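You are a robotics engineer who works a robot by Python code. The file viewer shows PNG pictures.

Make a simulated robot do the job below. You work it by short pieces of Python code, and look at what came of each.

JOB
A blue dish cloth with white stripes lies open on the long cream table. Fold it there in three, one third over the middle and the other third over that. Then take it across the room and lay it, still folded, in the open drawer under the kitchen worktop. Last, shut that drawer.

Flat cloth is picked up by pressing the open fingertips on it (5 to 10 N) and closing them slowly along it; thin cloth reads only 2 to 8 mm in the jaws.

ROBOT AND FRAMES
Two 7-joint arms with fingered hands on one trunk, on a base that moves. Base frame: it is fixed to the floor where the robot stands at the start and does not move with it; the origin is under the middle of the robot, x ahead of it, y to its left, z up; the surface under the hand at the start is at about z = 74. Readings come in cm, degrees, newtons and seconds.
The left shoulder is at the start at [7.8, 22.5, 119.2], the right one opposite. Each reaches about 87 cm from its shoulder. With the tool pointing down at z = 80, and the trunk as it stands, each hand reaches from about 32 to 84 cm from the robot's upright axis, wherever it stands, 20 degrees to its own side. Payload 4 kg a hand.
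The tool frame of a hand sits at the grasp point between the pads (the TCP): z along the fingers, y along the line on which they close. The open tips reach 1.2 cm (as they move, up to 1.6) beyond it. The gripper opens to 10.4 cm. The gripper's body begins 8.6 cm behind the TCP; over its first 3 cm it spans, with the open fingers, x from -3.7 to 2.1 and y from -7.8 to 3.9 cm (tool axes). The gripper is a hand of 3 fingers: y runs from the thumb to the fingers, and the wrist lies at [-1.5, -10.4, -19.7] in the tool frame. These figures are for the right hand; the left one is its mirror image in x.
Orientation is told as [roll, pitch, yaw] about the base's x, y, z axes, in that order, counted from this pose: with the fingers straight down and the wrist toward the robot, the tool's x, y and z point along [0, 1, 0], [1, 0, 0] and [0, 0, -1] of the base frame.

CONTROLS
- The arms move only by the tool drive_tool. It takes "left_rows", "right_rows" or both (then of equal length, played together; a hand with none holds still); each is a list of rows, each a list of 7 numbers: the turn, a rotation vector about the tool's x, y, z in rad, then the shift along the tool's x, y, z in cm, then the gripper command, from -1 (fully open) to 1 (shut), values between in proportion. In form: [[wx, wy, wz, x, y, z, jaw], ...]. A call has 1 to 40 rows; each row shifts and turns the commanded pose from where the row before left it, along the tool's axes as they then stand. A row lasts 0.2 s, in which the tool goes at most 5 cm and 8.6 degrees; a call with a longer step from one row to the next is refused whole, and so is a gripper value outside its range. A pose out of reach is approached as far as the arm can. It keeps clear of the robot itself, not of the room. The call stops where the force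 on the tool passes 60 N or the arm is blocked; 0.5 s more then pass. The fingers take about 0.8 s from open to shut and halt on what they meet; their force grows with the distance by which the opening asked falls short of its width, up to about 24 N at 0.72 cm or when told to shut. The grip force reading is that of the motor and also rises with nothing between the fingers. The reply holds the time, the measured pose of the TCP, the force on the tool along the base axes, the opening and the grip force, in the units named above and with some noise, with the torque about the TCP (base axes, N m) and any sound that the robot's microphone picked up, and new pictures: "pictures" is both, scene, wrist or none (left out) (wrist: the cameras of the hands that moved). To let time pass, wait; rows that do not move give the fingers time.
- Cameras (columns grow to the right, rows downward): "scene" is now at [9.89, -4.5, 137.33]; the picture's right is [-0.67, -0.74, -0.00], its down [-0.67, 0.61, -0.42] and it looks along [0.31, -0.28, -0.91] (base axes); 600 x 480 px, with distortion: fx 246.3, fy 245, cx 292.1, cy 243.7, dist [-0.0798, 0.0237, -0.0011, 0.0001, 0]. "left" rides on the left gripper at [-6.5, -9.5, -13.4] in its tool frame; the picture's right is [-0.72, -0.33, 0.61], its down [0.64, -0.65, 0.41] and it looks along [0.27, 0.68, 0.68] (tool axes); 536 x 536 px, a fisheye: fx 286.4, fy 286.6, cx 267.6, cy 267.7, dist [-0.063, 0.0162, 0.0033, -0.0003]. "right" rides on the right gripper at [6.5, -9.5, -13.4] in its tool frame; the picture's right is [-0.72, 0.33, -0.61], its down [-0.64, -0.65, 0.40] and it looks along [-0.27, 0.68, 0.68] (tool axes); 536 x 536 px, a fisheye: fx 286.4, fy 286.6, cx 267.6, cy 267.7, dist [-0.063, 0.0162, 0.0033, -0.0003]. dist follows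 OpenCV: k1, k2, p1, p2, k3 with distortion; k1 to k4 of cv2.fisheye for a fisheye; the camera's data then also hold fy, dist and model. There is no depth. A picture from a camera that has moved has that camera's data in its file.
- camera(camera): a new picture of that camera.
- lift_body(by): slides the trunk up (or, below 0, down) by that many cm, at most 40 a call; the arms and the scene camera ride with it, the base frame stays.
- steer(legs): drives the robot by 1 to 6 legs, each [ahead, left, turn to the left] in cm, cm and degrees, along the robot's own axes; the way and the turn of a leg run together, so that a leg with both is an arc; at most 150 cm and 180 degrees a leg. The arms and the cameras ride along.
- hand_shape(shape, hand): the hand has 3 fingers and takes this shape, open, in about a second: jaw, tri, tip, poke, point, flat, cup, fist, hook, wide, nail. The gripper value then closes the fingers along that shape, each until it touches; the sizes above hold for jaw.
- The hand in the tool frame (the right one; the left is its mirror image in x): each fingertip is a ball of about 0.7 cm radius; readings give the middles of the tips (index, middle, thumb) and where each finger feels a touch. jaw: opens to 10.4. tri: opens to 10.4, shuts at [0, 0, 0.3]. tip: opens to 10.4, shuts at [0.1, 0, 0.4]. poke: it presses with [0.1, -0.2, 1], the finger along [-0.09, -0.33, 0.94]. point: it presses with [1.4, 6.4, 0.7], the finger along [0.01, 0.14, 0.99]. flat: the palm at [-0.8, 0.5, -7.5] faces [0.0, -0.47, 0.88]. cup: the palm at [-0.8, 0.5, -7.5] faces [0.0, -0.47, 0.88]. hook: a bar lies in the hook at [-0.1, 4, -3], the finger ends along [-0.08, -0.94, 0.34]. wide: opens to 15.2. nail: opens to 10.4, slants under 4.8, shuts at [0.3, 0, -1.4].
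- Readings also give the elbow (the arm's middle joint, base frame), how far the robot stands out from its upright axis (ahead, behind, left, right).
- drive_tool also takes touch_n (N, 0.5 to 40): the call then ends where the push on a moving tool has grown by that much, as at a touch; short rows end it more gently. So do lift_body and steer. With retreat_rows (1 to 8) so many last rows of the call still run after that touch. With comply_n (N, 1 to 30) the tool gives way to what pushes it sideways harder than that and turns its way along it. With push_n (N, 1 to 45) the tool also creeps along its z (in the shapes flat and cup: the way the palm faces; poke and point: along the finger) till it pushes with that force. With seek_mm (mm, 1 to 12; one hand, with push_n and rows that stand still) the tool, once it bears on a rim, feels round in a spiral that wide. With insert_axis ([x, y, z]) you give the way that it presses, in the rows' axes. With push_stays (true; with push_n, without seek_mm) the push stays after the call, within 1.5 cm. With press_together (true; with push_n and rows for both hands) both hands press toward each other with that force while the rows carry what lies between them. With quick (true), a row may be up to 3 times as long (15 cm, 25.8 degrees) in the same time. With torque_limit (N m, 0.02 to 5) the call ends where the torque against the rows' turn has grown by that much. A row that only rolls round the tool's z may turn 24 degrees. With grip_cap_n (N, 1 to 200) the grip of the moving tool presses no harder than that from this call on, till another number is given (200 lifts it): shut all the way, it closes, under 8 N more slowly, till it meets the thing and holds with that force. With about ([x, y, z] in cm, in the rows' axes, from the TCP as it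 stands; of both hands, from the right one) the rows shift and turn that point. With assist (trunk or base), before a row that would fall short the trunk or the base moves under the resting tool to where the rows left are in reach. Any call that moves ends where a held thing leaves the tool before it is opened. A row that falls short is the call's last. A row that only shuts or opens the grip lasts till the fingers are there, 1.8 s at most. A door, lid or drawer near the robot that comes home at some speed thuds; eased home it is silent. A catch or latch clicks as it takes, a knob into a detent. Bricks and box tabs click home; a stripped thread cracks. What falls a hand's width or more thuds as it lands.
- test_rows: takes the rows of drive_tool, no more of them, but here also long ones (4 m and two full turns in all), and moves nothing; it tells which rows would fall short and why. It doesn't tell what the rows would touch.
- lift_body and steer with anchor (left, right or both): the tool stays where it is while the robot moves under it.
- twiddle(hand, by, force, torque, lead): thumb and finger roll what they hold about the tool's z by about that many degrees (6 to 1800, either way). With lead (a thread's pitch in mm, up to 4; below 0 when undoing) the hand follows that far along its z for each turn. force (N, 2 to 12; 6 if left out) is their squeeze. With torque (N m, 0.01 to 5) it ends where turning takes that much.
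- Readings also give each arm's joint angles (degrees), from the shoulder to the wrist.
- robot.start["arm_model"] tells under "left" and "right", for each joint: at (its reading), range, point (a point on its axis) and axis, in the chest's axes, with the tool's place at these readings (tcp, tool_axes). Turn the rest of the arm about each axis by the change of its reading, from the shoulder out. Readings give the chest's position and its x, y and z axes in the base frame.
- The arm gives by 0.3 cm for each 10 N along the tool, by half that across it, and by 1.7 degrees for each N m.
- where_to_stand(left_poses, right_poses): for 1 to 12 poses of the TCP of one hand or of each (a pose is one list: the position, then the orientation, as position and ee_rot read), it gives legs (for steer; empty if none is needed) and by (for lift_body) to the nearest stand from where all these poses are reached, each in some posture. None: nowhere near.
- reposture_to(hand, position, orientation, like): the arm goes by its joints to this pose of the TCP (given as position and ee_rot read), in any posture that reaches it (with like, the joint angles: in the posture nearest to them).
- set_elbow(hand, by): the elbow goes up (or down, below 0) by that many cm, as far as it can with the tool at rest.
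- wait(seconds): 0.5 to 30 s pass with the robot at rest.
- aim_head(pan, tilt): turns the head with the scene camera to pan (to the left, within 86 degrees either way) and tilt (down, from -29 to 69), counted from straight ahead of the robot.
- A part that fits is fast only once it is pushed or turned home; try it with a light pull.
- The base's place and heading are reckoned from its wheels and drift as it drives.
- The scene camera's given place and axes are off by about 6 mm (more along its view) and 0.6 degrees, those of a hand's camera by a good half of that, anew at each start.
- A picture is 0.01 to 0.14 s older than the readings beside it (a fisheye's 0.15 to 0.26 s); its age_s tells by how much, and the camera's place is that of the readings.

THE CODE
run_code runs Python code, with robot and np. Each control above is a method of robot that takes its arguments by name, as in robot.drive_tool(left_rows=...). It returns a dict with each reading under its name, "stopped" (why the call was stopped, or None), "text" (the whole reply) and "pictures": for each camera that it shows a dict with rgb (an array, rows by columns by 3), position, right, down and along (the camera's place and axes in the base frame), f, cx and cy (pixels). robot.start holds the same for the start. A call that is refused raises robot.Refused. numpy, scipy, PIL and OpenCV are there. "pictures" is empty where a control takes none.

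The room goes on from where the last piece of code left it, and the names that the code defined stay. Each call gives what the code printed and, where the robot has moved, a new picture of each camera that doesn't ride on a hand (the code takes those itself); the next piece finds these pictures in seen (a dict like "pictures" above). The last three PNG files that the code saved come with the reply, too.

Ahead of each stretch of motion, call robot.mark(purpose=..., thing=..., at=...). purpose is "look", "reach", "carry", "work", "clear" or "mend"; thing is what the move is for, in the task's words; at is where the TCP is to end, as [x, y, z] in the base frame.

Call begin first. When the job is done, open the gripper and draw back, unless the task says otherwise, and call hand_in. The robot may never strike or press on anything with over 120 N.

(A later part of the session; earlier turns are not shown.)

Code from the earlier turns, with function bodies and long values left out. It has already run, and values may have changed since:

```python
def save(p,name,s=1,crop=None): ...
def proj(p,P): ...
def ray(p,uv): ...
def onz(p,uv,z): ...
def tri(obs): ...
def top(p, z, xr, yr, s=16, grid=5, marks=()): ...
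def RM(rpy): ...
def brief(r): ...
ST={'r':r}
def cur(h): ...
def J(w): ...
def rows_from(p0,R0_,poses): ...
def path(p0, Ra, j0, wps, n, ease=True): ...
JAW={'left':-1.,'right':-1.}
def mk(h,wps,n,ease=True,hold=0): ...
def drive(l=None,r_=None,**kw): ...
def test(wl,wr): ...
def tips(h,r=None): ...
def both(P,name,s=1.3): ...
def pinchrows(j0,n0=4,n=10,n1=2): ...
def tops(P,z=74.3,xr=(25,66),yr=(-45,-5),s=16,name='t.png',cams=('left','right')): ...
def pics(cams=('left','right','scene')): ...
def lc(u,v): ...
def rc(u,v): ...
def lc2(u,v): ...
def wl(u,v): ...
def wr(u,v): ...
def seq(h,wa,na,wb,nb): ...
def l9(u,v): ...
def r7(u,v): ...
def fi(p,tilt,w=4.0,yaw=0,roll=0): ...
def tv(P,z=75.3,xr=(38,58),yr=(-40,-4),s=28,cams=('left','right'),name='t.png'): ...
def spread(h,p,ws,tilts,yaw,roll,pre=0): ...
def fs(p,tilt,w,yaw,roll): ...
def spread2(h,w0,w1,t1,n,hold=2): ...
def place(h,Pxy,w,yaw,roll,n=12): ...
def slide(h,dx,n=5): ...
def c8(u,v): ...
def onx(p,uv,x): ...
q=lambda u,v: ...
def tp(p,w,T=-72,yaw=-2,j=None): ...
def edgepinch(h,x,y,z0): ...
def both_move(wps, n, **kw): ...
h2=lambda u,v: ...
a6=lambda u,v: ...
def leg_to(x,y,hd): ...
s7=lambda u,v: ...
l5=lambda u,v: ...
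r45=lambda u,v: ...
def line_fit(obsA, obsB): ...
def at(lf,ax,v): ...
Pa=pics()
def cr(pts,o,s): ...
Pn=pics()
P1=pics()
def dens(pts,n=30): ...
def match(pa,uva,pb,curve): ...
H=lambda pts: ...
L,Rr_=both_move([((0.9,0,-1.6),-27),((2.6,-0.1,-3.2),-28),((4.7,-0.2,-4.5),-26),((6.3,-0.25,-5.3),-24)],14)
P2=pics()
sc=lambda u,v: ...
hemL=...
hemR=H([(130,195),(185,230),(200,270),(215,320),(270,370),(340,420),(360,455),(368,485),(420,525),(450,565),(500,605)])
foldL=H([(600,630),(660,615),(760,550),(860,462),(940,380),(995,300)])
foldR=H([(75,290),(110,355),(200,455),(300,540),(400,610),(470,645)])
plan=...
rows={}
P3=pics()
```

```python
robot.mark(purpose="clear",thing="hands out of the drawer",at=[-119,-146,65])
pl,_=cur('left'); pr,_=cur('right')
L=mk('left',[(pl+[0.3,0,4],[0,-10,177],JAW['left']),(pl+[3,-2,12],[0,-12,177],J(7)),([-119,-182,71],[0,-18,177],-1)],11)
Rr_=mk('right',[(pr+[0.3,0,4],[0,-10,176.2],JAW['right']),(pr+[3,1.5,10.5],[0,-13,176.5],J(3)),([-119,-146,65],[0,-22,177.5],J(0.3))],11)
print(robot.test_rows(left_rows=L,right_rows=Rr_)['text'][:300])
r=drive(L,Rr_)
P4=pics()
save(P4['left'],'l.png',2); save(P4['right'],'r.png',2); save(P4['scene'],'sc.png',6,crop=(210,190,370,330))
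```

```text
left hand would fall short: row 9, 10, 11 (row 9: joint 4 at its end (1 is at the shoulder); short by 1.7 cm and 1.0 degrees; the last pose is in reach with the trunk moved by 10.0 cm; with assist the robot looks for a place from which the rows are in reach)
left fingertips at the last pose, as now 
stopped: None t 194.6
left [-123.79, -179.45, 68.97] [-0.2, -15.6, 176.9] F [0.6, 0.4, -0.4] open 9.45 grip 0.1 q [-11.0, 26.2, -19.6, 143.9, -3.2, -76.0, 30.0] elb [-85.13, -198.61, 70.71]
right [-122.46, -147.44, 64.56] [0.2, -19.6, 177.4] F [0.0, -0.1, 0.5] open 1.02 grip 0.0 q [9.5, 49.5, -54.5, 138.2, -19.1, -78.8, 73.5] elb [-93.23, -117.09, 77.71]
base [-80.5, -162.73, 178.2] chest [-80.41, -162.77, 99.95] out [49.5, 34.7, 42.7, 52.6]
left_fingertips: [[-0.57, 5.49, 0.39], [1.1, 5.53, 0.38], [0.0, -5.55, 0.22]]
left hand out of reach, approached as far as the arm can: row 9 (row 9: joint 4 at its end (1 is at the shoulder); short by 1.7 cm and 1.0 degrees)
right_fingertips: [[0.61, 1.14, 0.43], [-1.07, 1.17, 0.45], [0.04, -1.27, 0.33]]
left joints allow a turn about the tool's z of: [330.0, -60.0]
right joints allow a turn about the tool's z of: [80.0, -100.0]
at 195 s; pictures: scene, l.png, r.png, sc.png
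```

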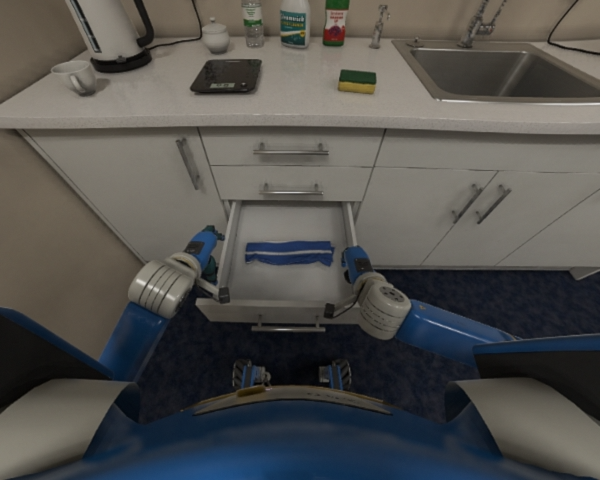

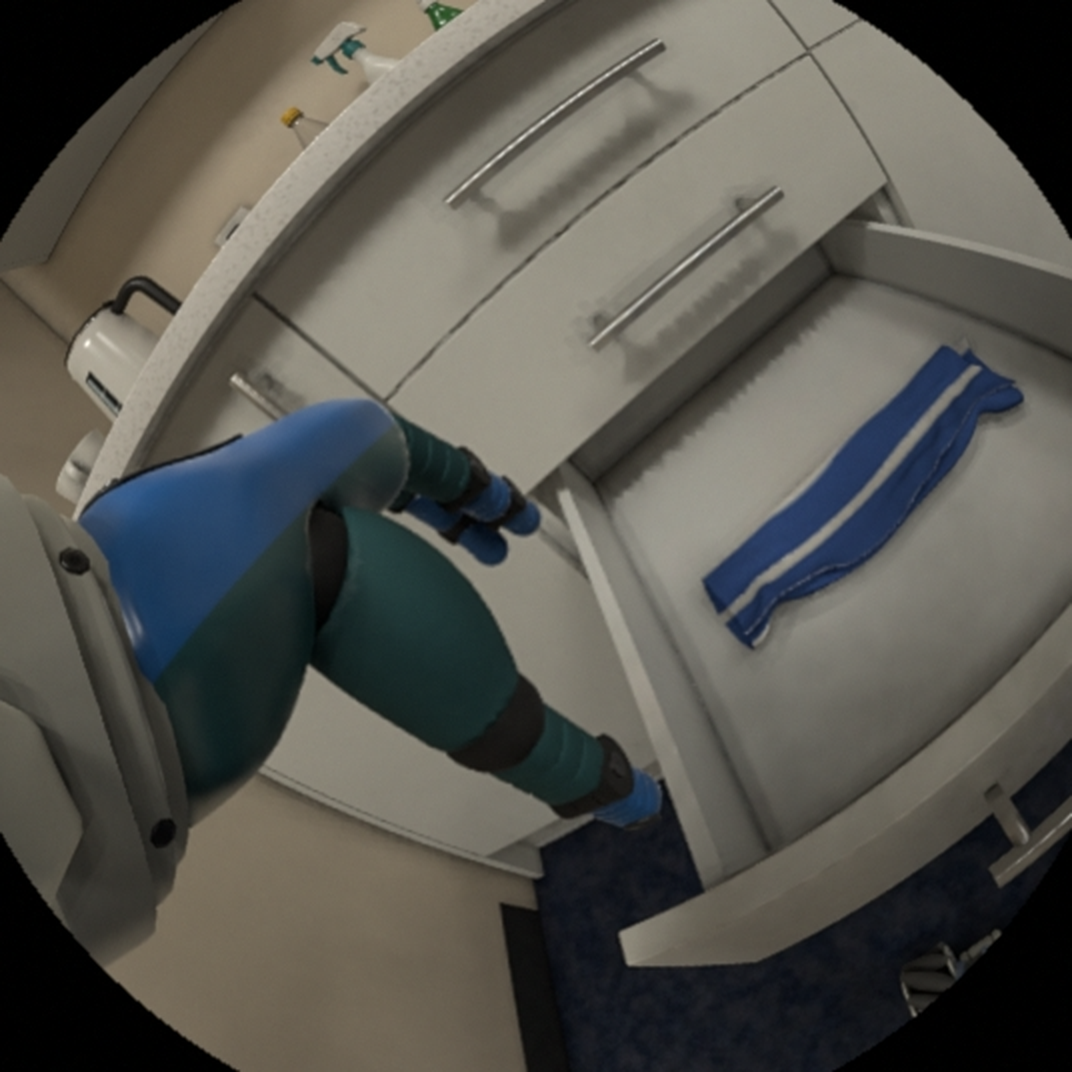

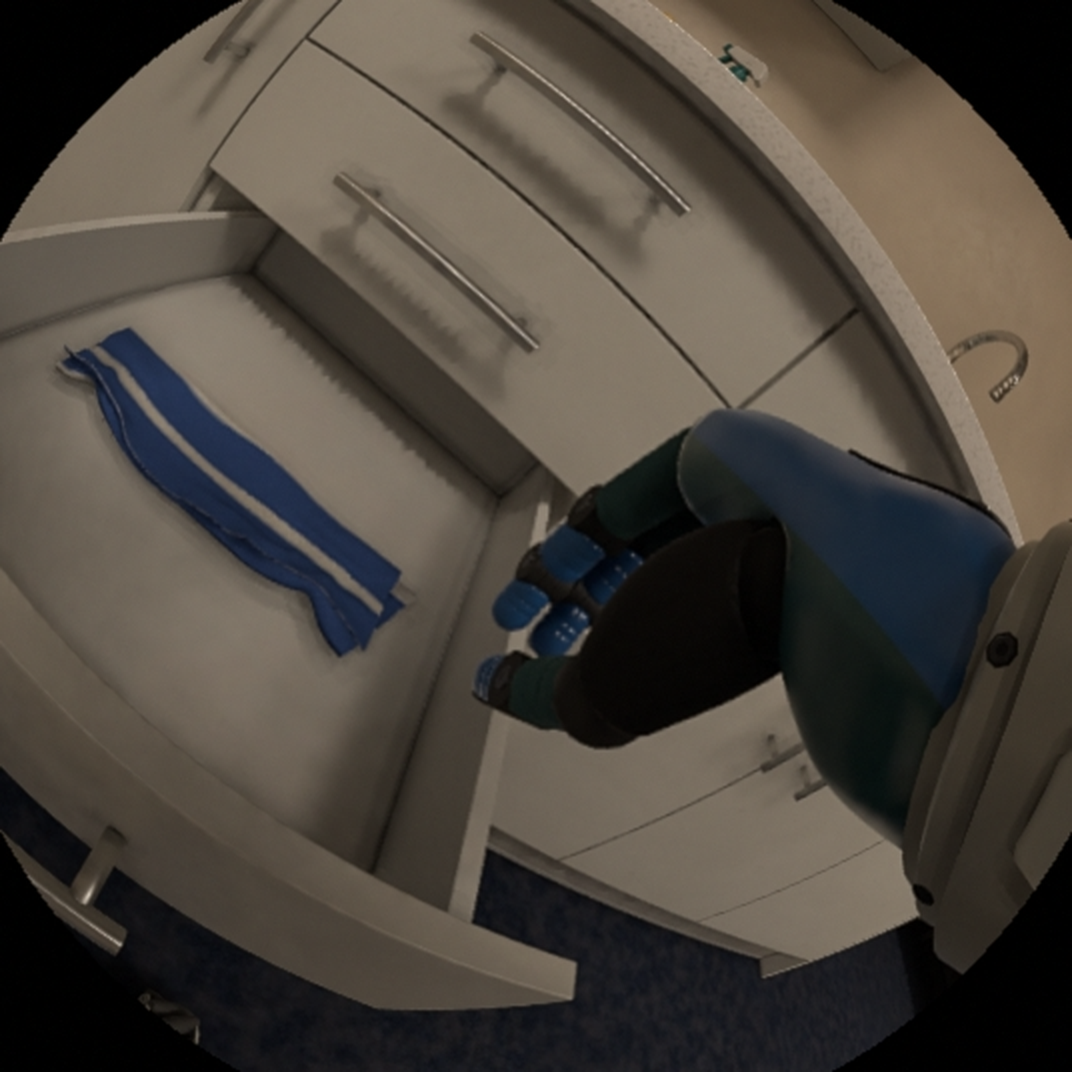

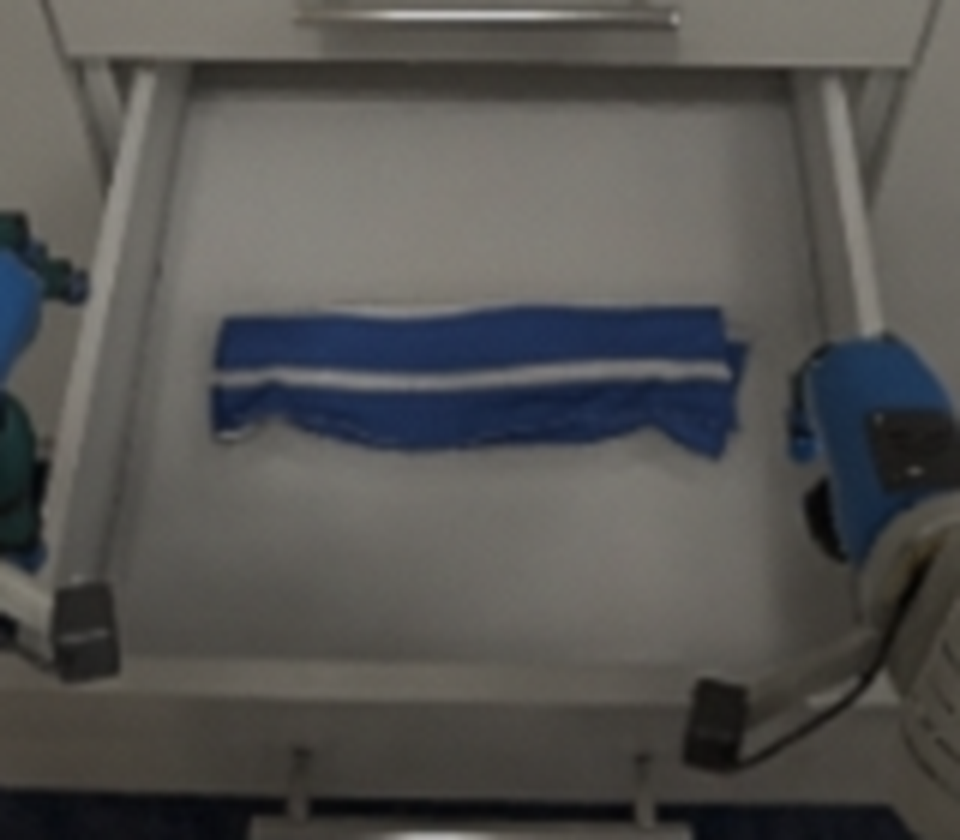

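```python
ims=[top(P4[c],48.5,(-150,-128),(-181,-143),28,2) for c in ('left','right','scene')]
print([type(i) for i in ims])
from PIL import Image
ims=[np.array(i) for i in ims]
Image.fromarray(np.vstack(ims)).save('tv.png')
save(P4['left'],'l.png',6,crop=(340,160,525,335)); save(P4['right'],'r.png',6,crop=(20,155,220,340))
```

```text
[<class 'numpy.ndarray'>, <class 'numpy.ndarray'>, <class 'numpy.ndarray'>]
at 195 s; pictures: tv.png, l.png, r.png
```

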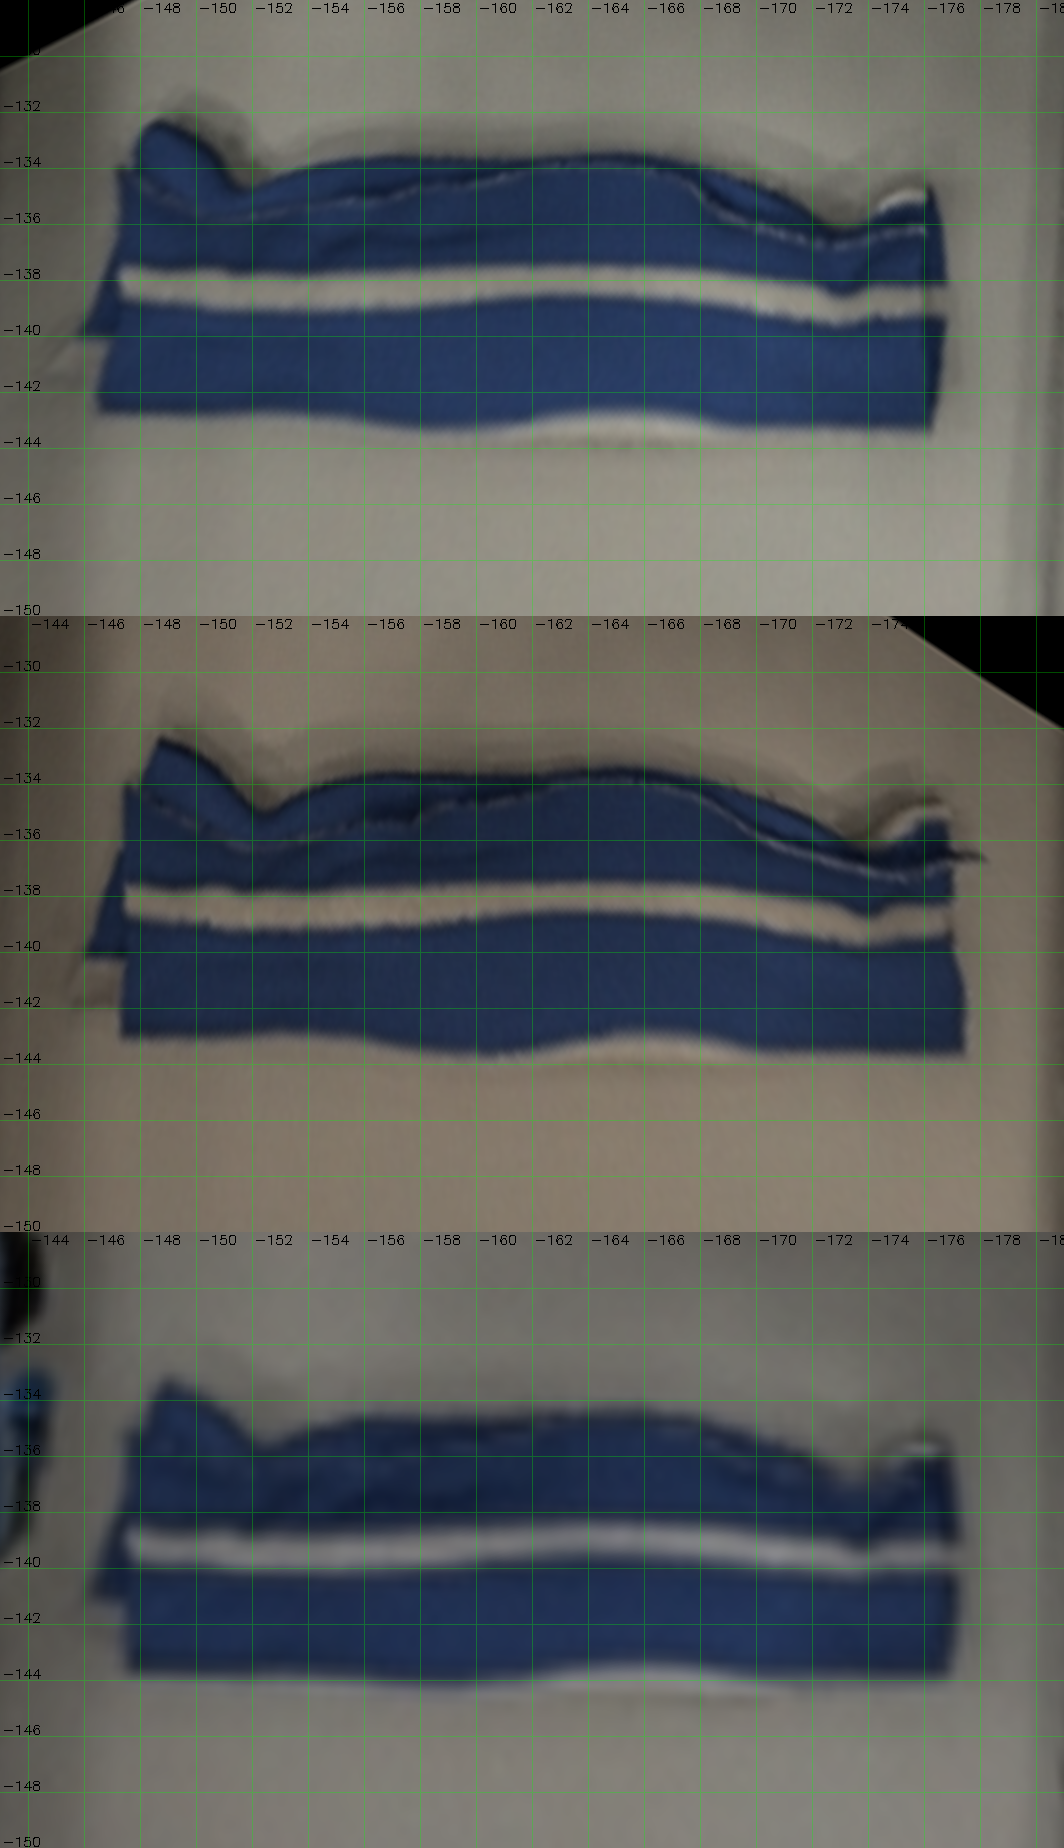

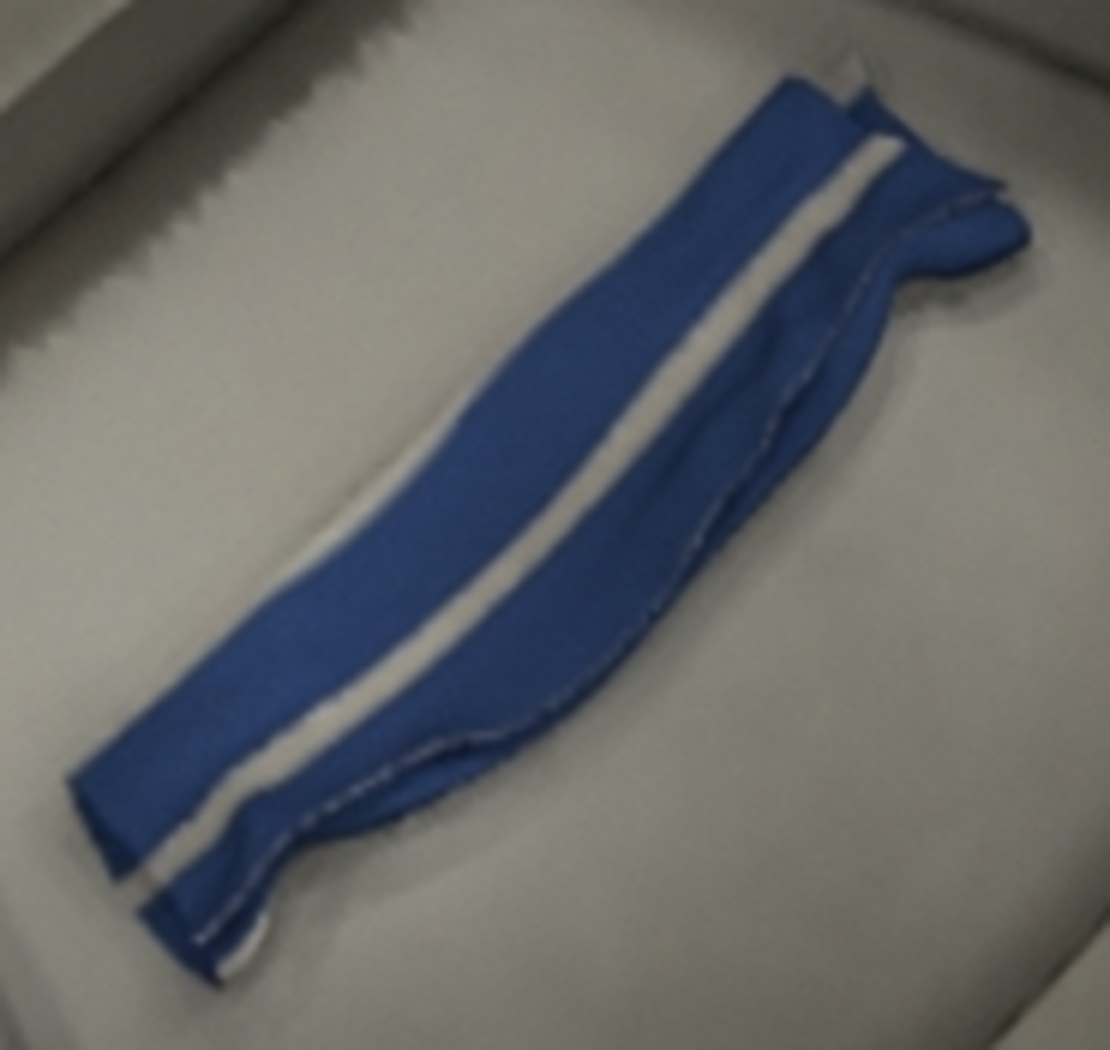

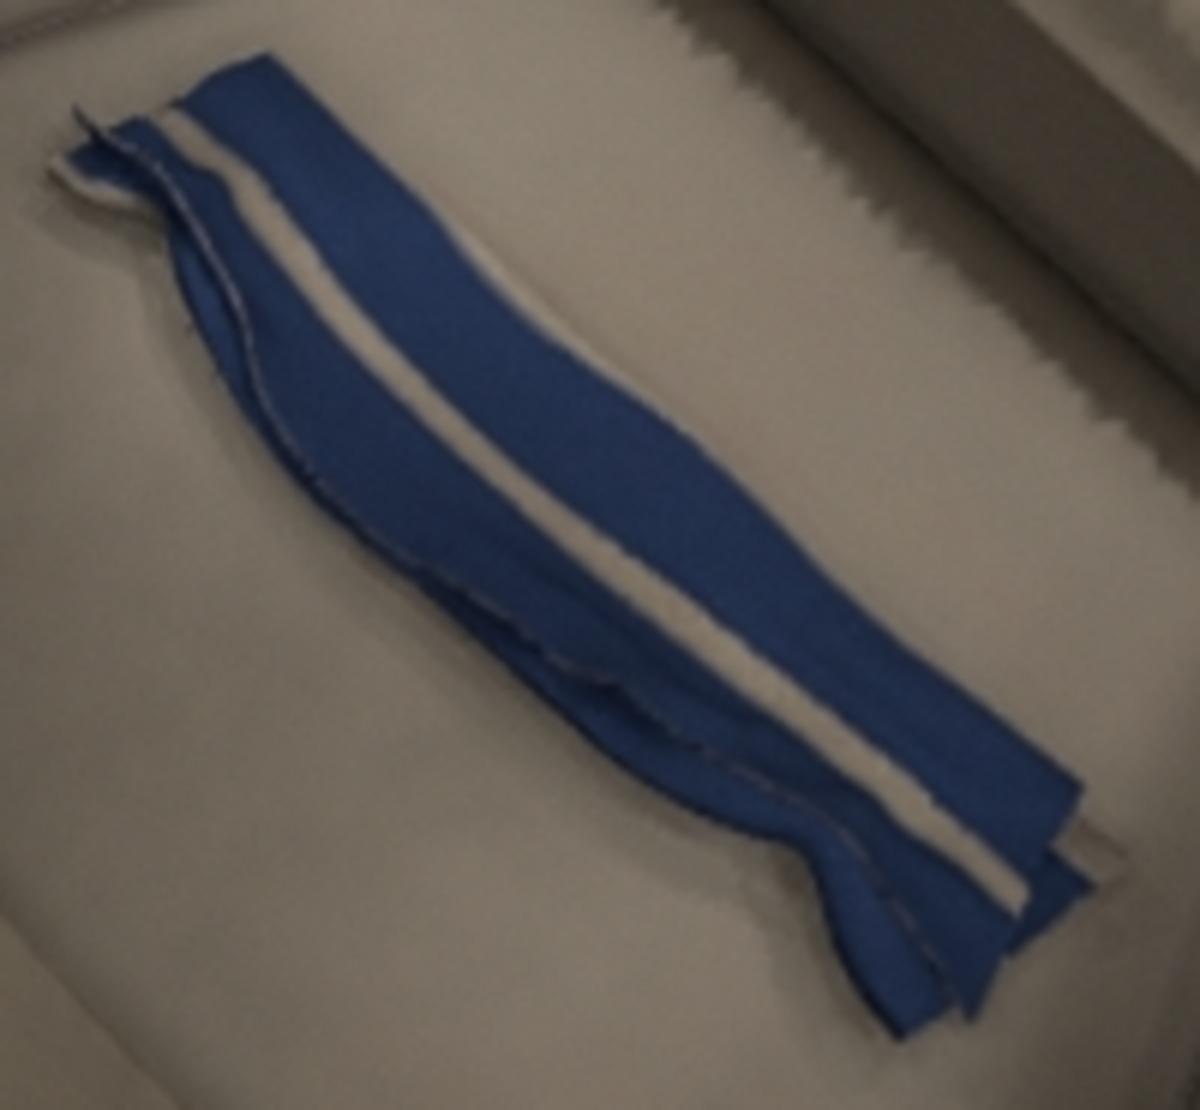

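```python
# front panel corners
rt_out=[(P4['right'],(574/2,999/2))]; 
for z in (57.5,58,58.5):
    print(z,'R outer top',onz(P4['right'],(574/2,999/2),z).round(1),'R inner top',onz(P4['right'],(576/2,963/2),z).round(1),'L outer',onz(P4['left'],(627/2,965/2),z).round(1),'L inner',onz(P4['left'],(619/2,932/2),z).round(1))
print('handle end R',onz(P4['right'],(120/2,942/2),51.5).round(1),' handle end L',onz(P4['left'],(997/2,877/2),51.5).round(1))
print('upper front lower right corner',tri([(P4['left'],(886/2,186/2)),(P4['scene'],(210+908/6,190+68/6))]))
print('upper front lower left corner',tri([(P4['right'],(211/2,165/2)),(P4['scene'],(210+70/6,190+58/6))]))
print('upper handle R end',tri([(P4['left'],(780/2,191/2)),(P4['right'],(536/2,346/2))]),'L end',tri([(P4['left'],(593/2,345/2)),(P4['right'],(337/2,177/2))]))
print('upper front top right',tri([(P4['left'],(808/2,52/2)),(P4['right'],(733/2,409/2))]),'top left',tri([(P4['left'],(386/2,400/2)),(P4['right'],(310/2,39/2))]))
A=mk('right',[([-116,-145.5,62.5],[0,-36,177.6],1),([-111.5,-144.8,59.5],[0,-43,177.7],1),([-111,-144.6,55.5],[0,-45,177.7],1),([-112.5,-144.5,53.5],[0,-45,177.7],1)],10)
print(robot.test_rows(right_rows=A)['text'])
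B=mk('right',[([-116,-145.5,62.5],[0,-36,177.6],1),([-111.5,-144.8,59.5],[0,-43,177.7],1),([-111,-144.6,55.5],[0,-45,177.7],1),([-112.5,-144.5,53.5],[0,-45,177.7],1),([-153.5,-142.9,53.5],[0,-45,177.7],1)],36)
print(robot.test_rows(right_rows=B)['text'])
```

```text
57.5 R outer top [-114.2 -137.2   57.5] R inner top [-115.9 -137.2   57.5] L outer [-116.9 -187.3   57.5] L inner [-118.7 -187.2   57.5]
58 R outer top [-114.1 -137.7   58. ] R inner top [-115.7 -137.7   58. ] L outer [-116.8 -187.    58. ] L inner [-118.5 -186.8   58. ]
58.5 R outer top [-113.9 -138.2   58.5] R inner top [-115.5 -138.2   58.5] L outer [-116.6 -186.7   58.5] L inner [-118.3 -186.5   58.5]
handle end R [-110.8 -152.8   51.5]  handle end L [-111.9 -172.5   51.5]
upper front lower right corner (array([-152.77471954, -136.29063978,   58.28145127]), [0.44, 0.44])
upper front lower left corner (array([-154.22832318, -184.72870358,   59.58594699]), [0.12, 0.12])
upper handle R end (array([-147.68550853, -151.03656051,   66.33297751]), [0.21, 0.21]) L end (array([-148.45446453, -170.40582859,   66.45875639]), [0.04, 0.04])
upper front top right (array([-150.67688699, -136.86505014,   73.37485899]), [0.09, 0.09]) top left (array([-153.34603026, -184.02318837,   73.58895169]), [0.24, 0.24])
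every row is in reach
right fingertips at the last pose, as now bent (base frame): [[-113.6, -145.2, 54.0], [-113.5, -143.5, 54.0], [-111.7, -144.7, 52.3]]
every row is in reach
right fingertips at the last pose, as now bent (base frame): [[-154.6, -143.6, 54.1], [-154.5, -141.9, 54.1], [-152.7, -143.0, 52.4]]
at 195 s; pictures: scene
```

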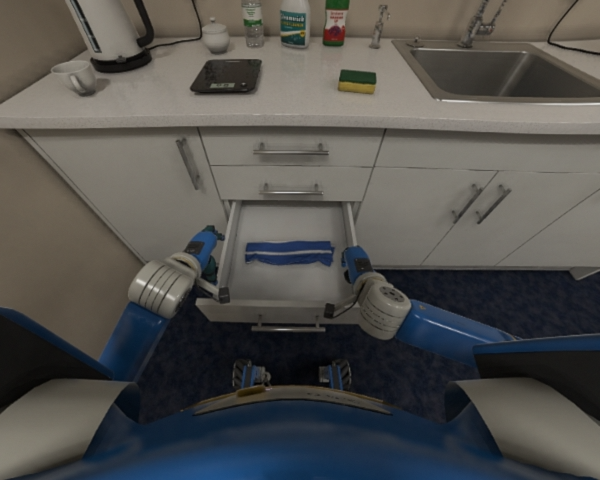

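```python
robot.mark(purpose="reach",thing="front of the open drawer",at=[-112.2,-144.6,53.5])
A=mk('right',[([-116,-145.7,62.8],[0,-36,177.4],1),([-111.3,-145.0,59.5],[0,-43,177.4],1),([-110.6,-144.8,55.5],[0,-46,177.4],1),([-112.0,-144.7,53.6],[0,-47,177.4],1)],12)
t=robot.test_rows(right_rows=A)['text']; print(t[:100])
assert t.startswith('every row')
r=drive(None,A)
P5=pics()
save(P5['right'],'r.png',2); save(P5['scene'],'sc.png',4,crop=(180,170,420,370))
print(tips('right'))
```

```text
every row is in reach
right fingertips at the last pose, as now bent (base frame): [[-113.1, -145.4,
stopped: None t 198.0
left [-123.77, -179.45, 68.97] [-0.2, -15.6, 176.9] F [-0.4, 0.1, 0.5] open 9.45 grip 0.0 q [-11.0, 26.2, -19.7, 143.8, -3.2, -75.9, 30.0] elb [-85.13, -198.61, 70.71]
right [-112.1, -144.99, 53.58] [-0.4, -46.9, 177.5] F [-0.3, -0.5, -0.5] open 0.02 grip 18.4 q [-11.3, 47.1, -70.8, 111.5, -88.4, -72.1, 115.9] elb [-80.76, -119.01, 76.29]
base [-80.5, -162.73, 178.2] chest [-80.38, -162.78, 99.97] out [49.5, 34.7, 42.7, 51.4]
left_fingertips: [[-0.57, 5.49, 0.39], [1.1, 5.53, 0.38], [0.0, -5.55, 0.22]]
right_fingertips: [[0.24, 0.45, 0.4], [-1.13, 0.17, 0.34], [-0.21, -0.27, 0.18]]
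right joints allow a turn about the tool's z of: [10.0, -290.0]
[[-112.71052919 -145.20077135   53.63412535]
 [-112.40891195 -143.84308775   53.47721039]
 [-112.03670848 -144.7813106    53.26087163]]
at 198 s; pictures: scene, r.png, sc.png
```

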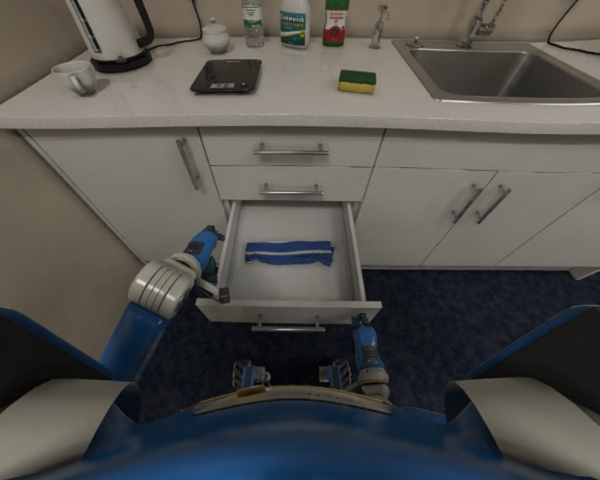

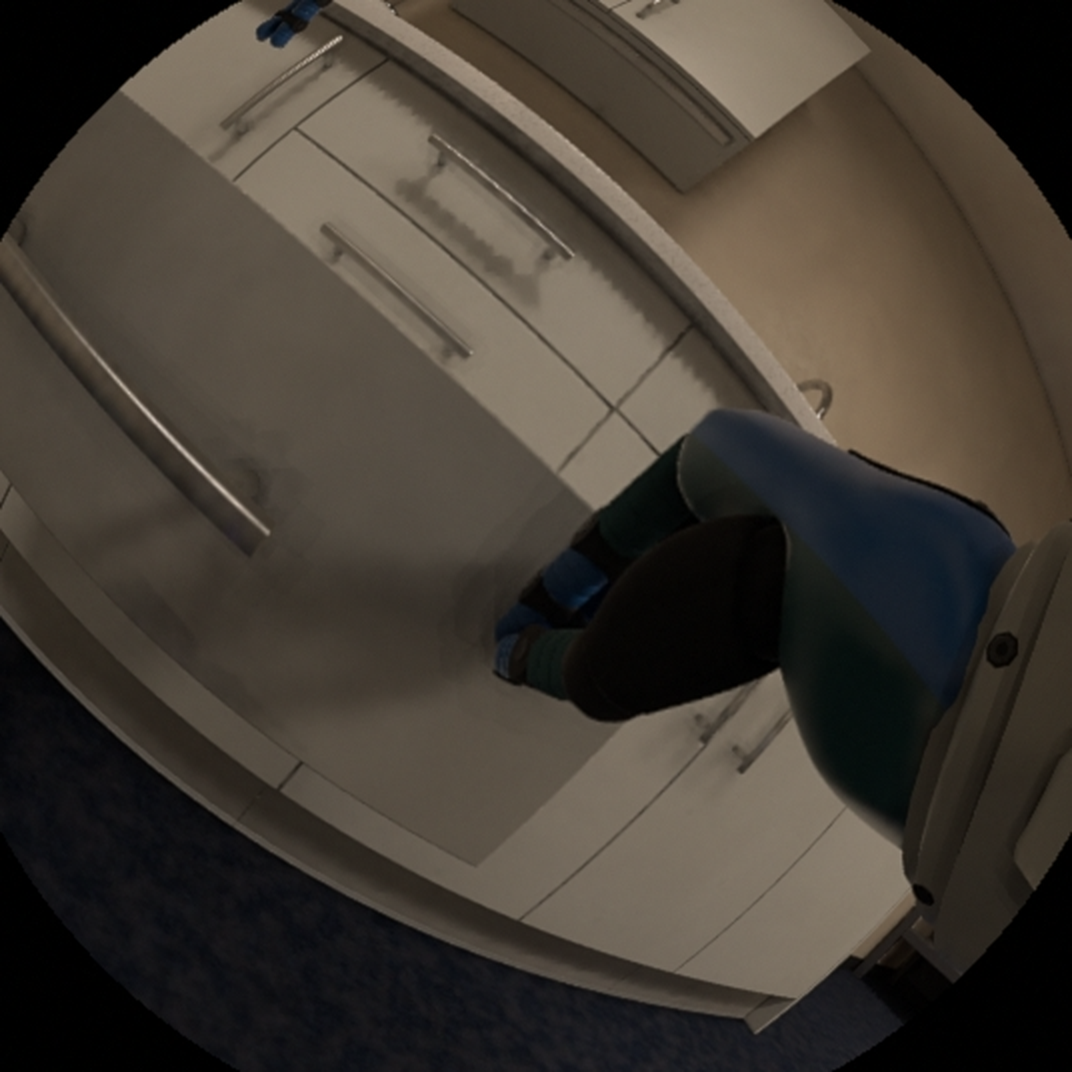

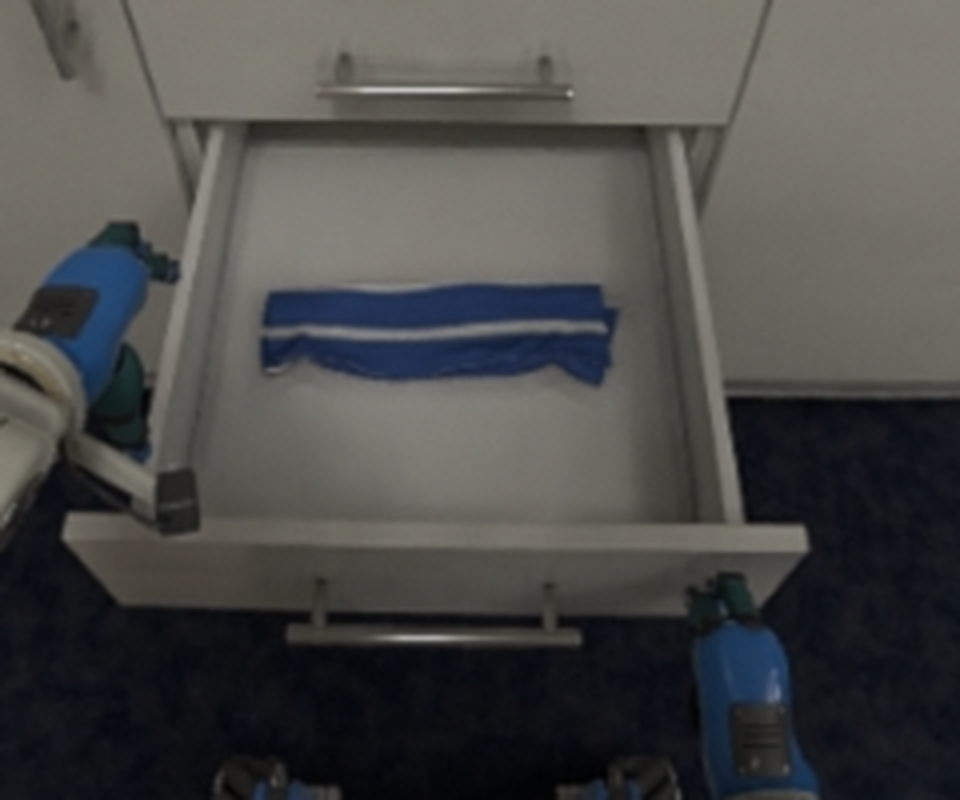

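```python
robot.mark(purpose="work",thing="drawer, push it shut",at=[-150.7,-143.2,53.5])
steps=[0.5,0.5,0.6,0.8,1.1,1.4,1.7]+[1.9]*10+[1.8,1.6,1.4,1.2,1.0,0.8,0.6,0.5]
S=np.cumsum(steps); print(S[-1],len(S))
p0,R0=cur('right'); d=np.array([np.cos(np.radians(177.4)),np.sin(np.radians(177.4)),0])
ps=[(p0+d*s,RM([0,-47-6*s/S[-1],177.4]),1) for s in S]
B=rows_from(p0,R0,ps)
t=robot.test_rows(right_rows=B)['text']; print(t[:200])
assert t.startswith('every row')
r=drive(None,B)
P6=pics()
save(P6['right'],'r.png',2); save(P6['scene'],'sc.png',5,crop=(190,130,410,300))
print(tips('right'))
```

```text
34.49999999999999 25
every row is in reach
right fingertips at the last pose, as now bent (base frame): [[-147.0, -143.5, 53.8], [-146.7, -142.3, 53.6], [-146.4, -143.2, 53.2]]
stopped: None t 203.4
left [-123.79, -179.46, 68.96] [-0.2, -15.6, 176.9] F [-0.5, -0.2, 0.4] open 9.45 grip 0.1 q [-11.0, 26.2, -19.6, 144.0, -3.2, -76.0, 30.0] elb [-85.09, -198.46, 70.59]
right [-146.38, -143.29, 53.47] [0.5, -53.0, 177.1] F [3.0, -0.3, -1.2] open 0.02 grip 18.2 q [24.9, 29.7, -59.0, 68.1, -75.9, -49.2, 129.5] elb [-101.89, -127.27, 74.56]
base [-80.5, -162.73, 178.2] chest [-80.46, -162.8, 99.92] out [68.0, 34.7, 42.7, 42.9]
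left_fingertips: [[-0.57, 5.49, 0.39], [1.1, 5.53, 0.38], [0.0, -5.55, 0.22]]
right_fingertips: [[0.24, 0.45, 0.4], [-1.06, 0.18, 0.25], [-0.21, -0.27, 0.18]]
right_touch: [-, [-1.26, 2.22, -0.03], -]
right joints allow a turn about the tool's z of: [160.0, -150.0]
[[-146.98015084 -143.50339136   53.58992956]
 [-146.64144549 -142.21762137   53.4577395 ]
 [-146.3521999  -143.08271981   53.14494296]]
at 203 s; pictures: scene, r.png, sc.png
```

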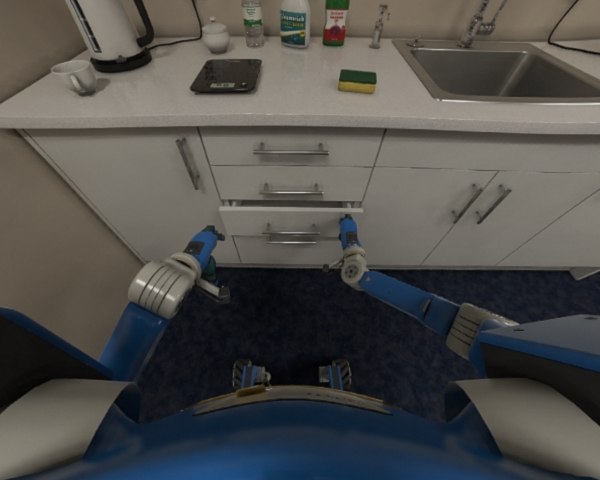

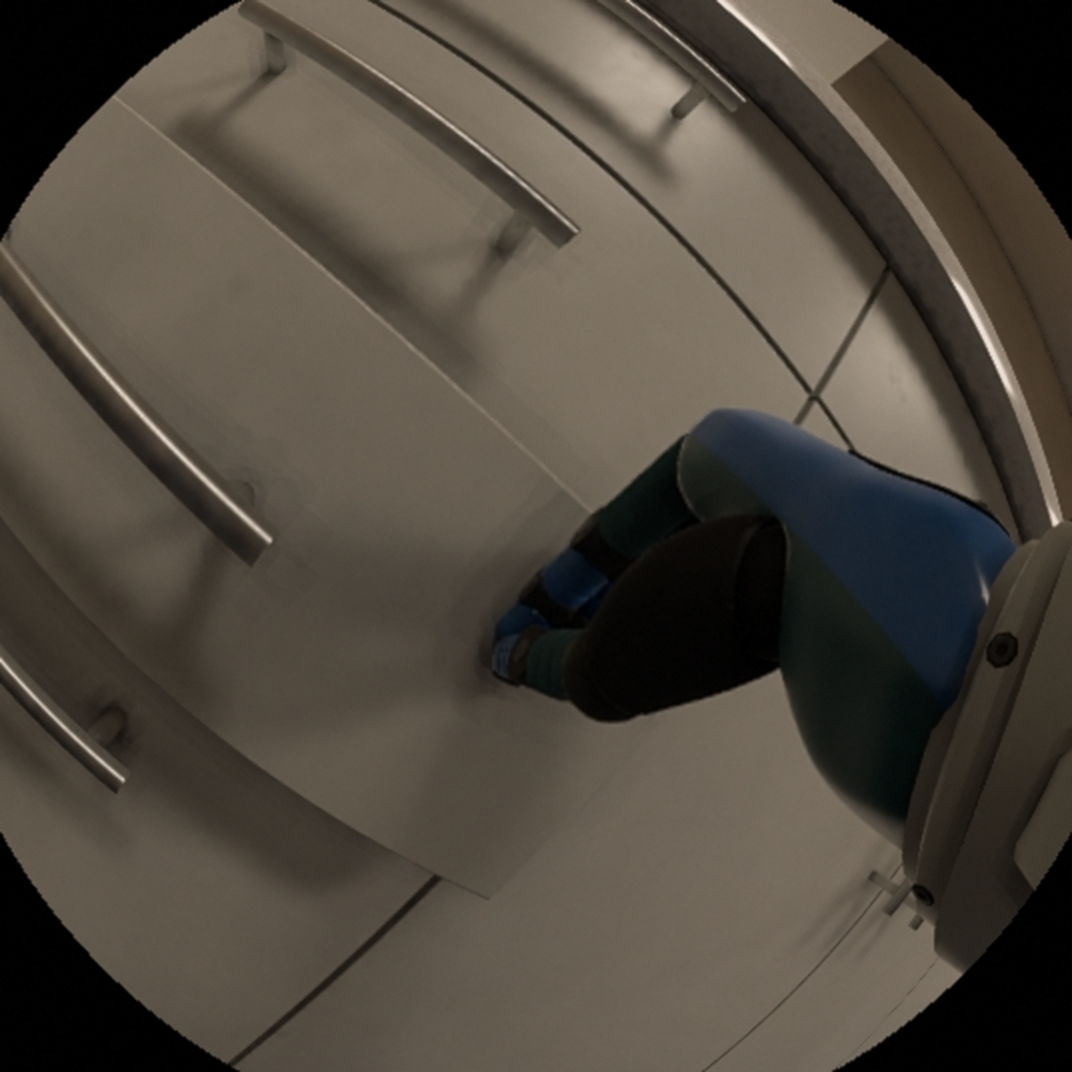

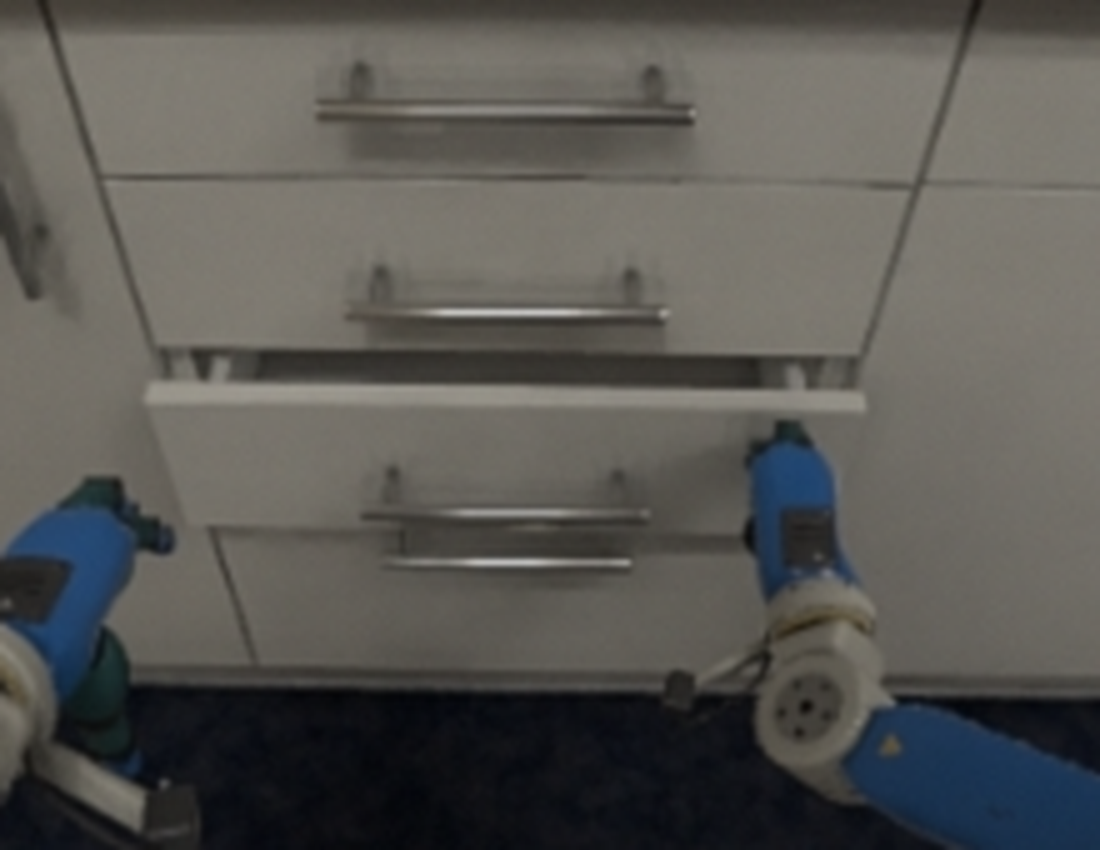

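```python
p0,R0=cur('right')
S=np.cumsum([0.45]*8+[0.3]*14)
B=rows_from(p0,R0,[(p0+d*s,R0,1) for s in S])
r=drive(None,B,touch_n=10)
print(r['text'][:400]); print([l for l in r['text'].split('\n') if 'sound' in l or 'heard' in l or 'click' in l or 'thud' in l])
P7=pics()
save(P7['right'],'r.png',2); save(P7['scene'],'sc.png',5,crop=(190,130,410,300))
```

```text
stopped: stopped in row 14 (right hand): the force on the tool changed by as much as was asked; the commanded pose now lies on the row's line, as far along as the tool got t 206.8
left [-123.78, -179.46, 68.97] [-0.2, -15.6, 176.9] F [-0.1, -0.2, 0.5] open 9.45 grip 0.0 q [-11.0, 26.2, -19.6, 144.0, -3.2, -76.0, 30.0] elb [-85.09, -198.46, 70.59]
right [-150.96, -143.04, 53.44] [0.4, -53.0, 177.1] F [3.9, 0.2, -0.1] open 0.02 grip 17.6 q [31.3, 25.0, -59.2, 55.1, -78.3, -45.9, 136.3] elb [-105.5, -129.85, 75.09]
base [-80.5, -162.73, 178.3] chest [-80.45, -162.79, 99.91] out [72.6, 34.7, 42.7, 39.7]
left_fingertips: [[-0.57, 5.49, 0.39], [1.1, 5.53, 0.38], [0.0, -5.55, 0.22]]
right_fingertips: [[0.26, 0.37, 0.27], [-1.06, 0.18, 0.25], [-0.19, -0.43, 0.23]]
right_touch: [-, [-1.2, 2.19, -0.06], -]
right joints allow a turn about the tool's z of: [170.0, -150.0]
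heard: click
stopped in row 14 (right hand): the force on the tool changed by as much as was asked; the commanded pose now lies on the row's line, as far along as the tool got
t: 206.8
left_position: [-123.78, -179.46, 68.97]
left_ee_rot: [-0.2, -15.6, 176.9]
left_force: [-0.1, -0.2, 0.5]
left_wrist_torque: [0.02, 0.0, -0.01]
left_opening: 9.45
left_grip_force: 0.0
left_shape: jaw
left_fingertips: [[-0.57, 5.49, 0.39], [1.1, 5.53, 0.38], [0.0, -5.55, 0.22]]
left_joint angles: [-11.0, 26.2, -19.6, 144.0, -3.2, -76.0, 30.0]
left_elbow: [-85.09, -198.46, 70.59]
right_posit
['heard: click']
at 207 s; pictures: scene, r.png, sc.png
```

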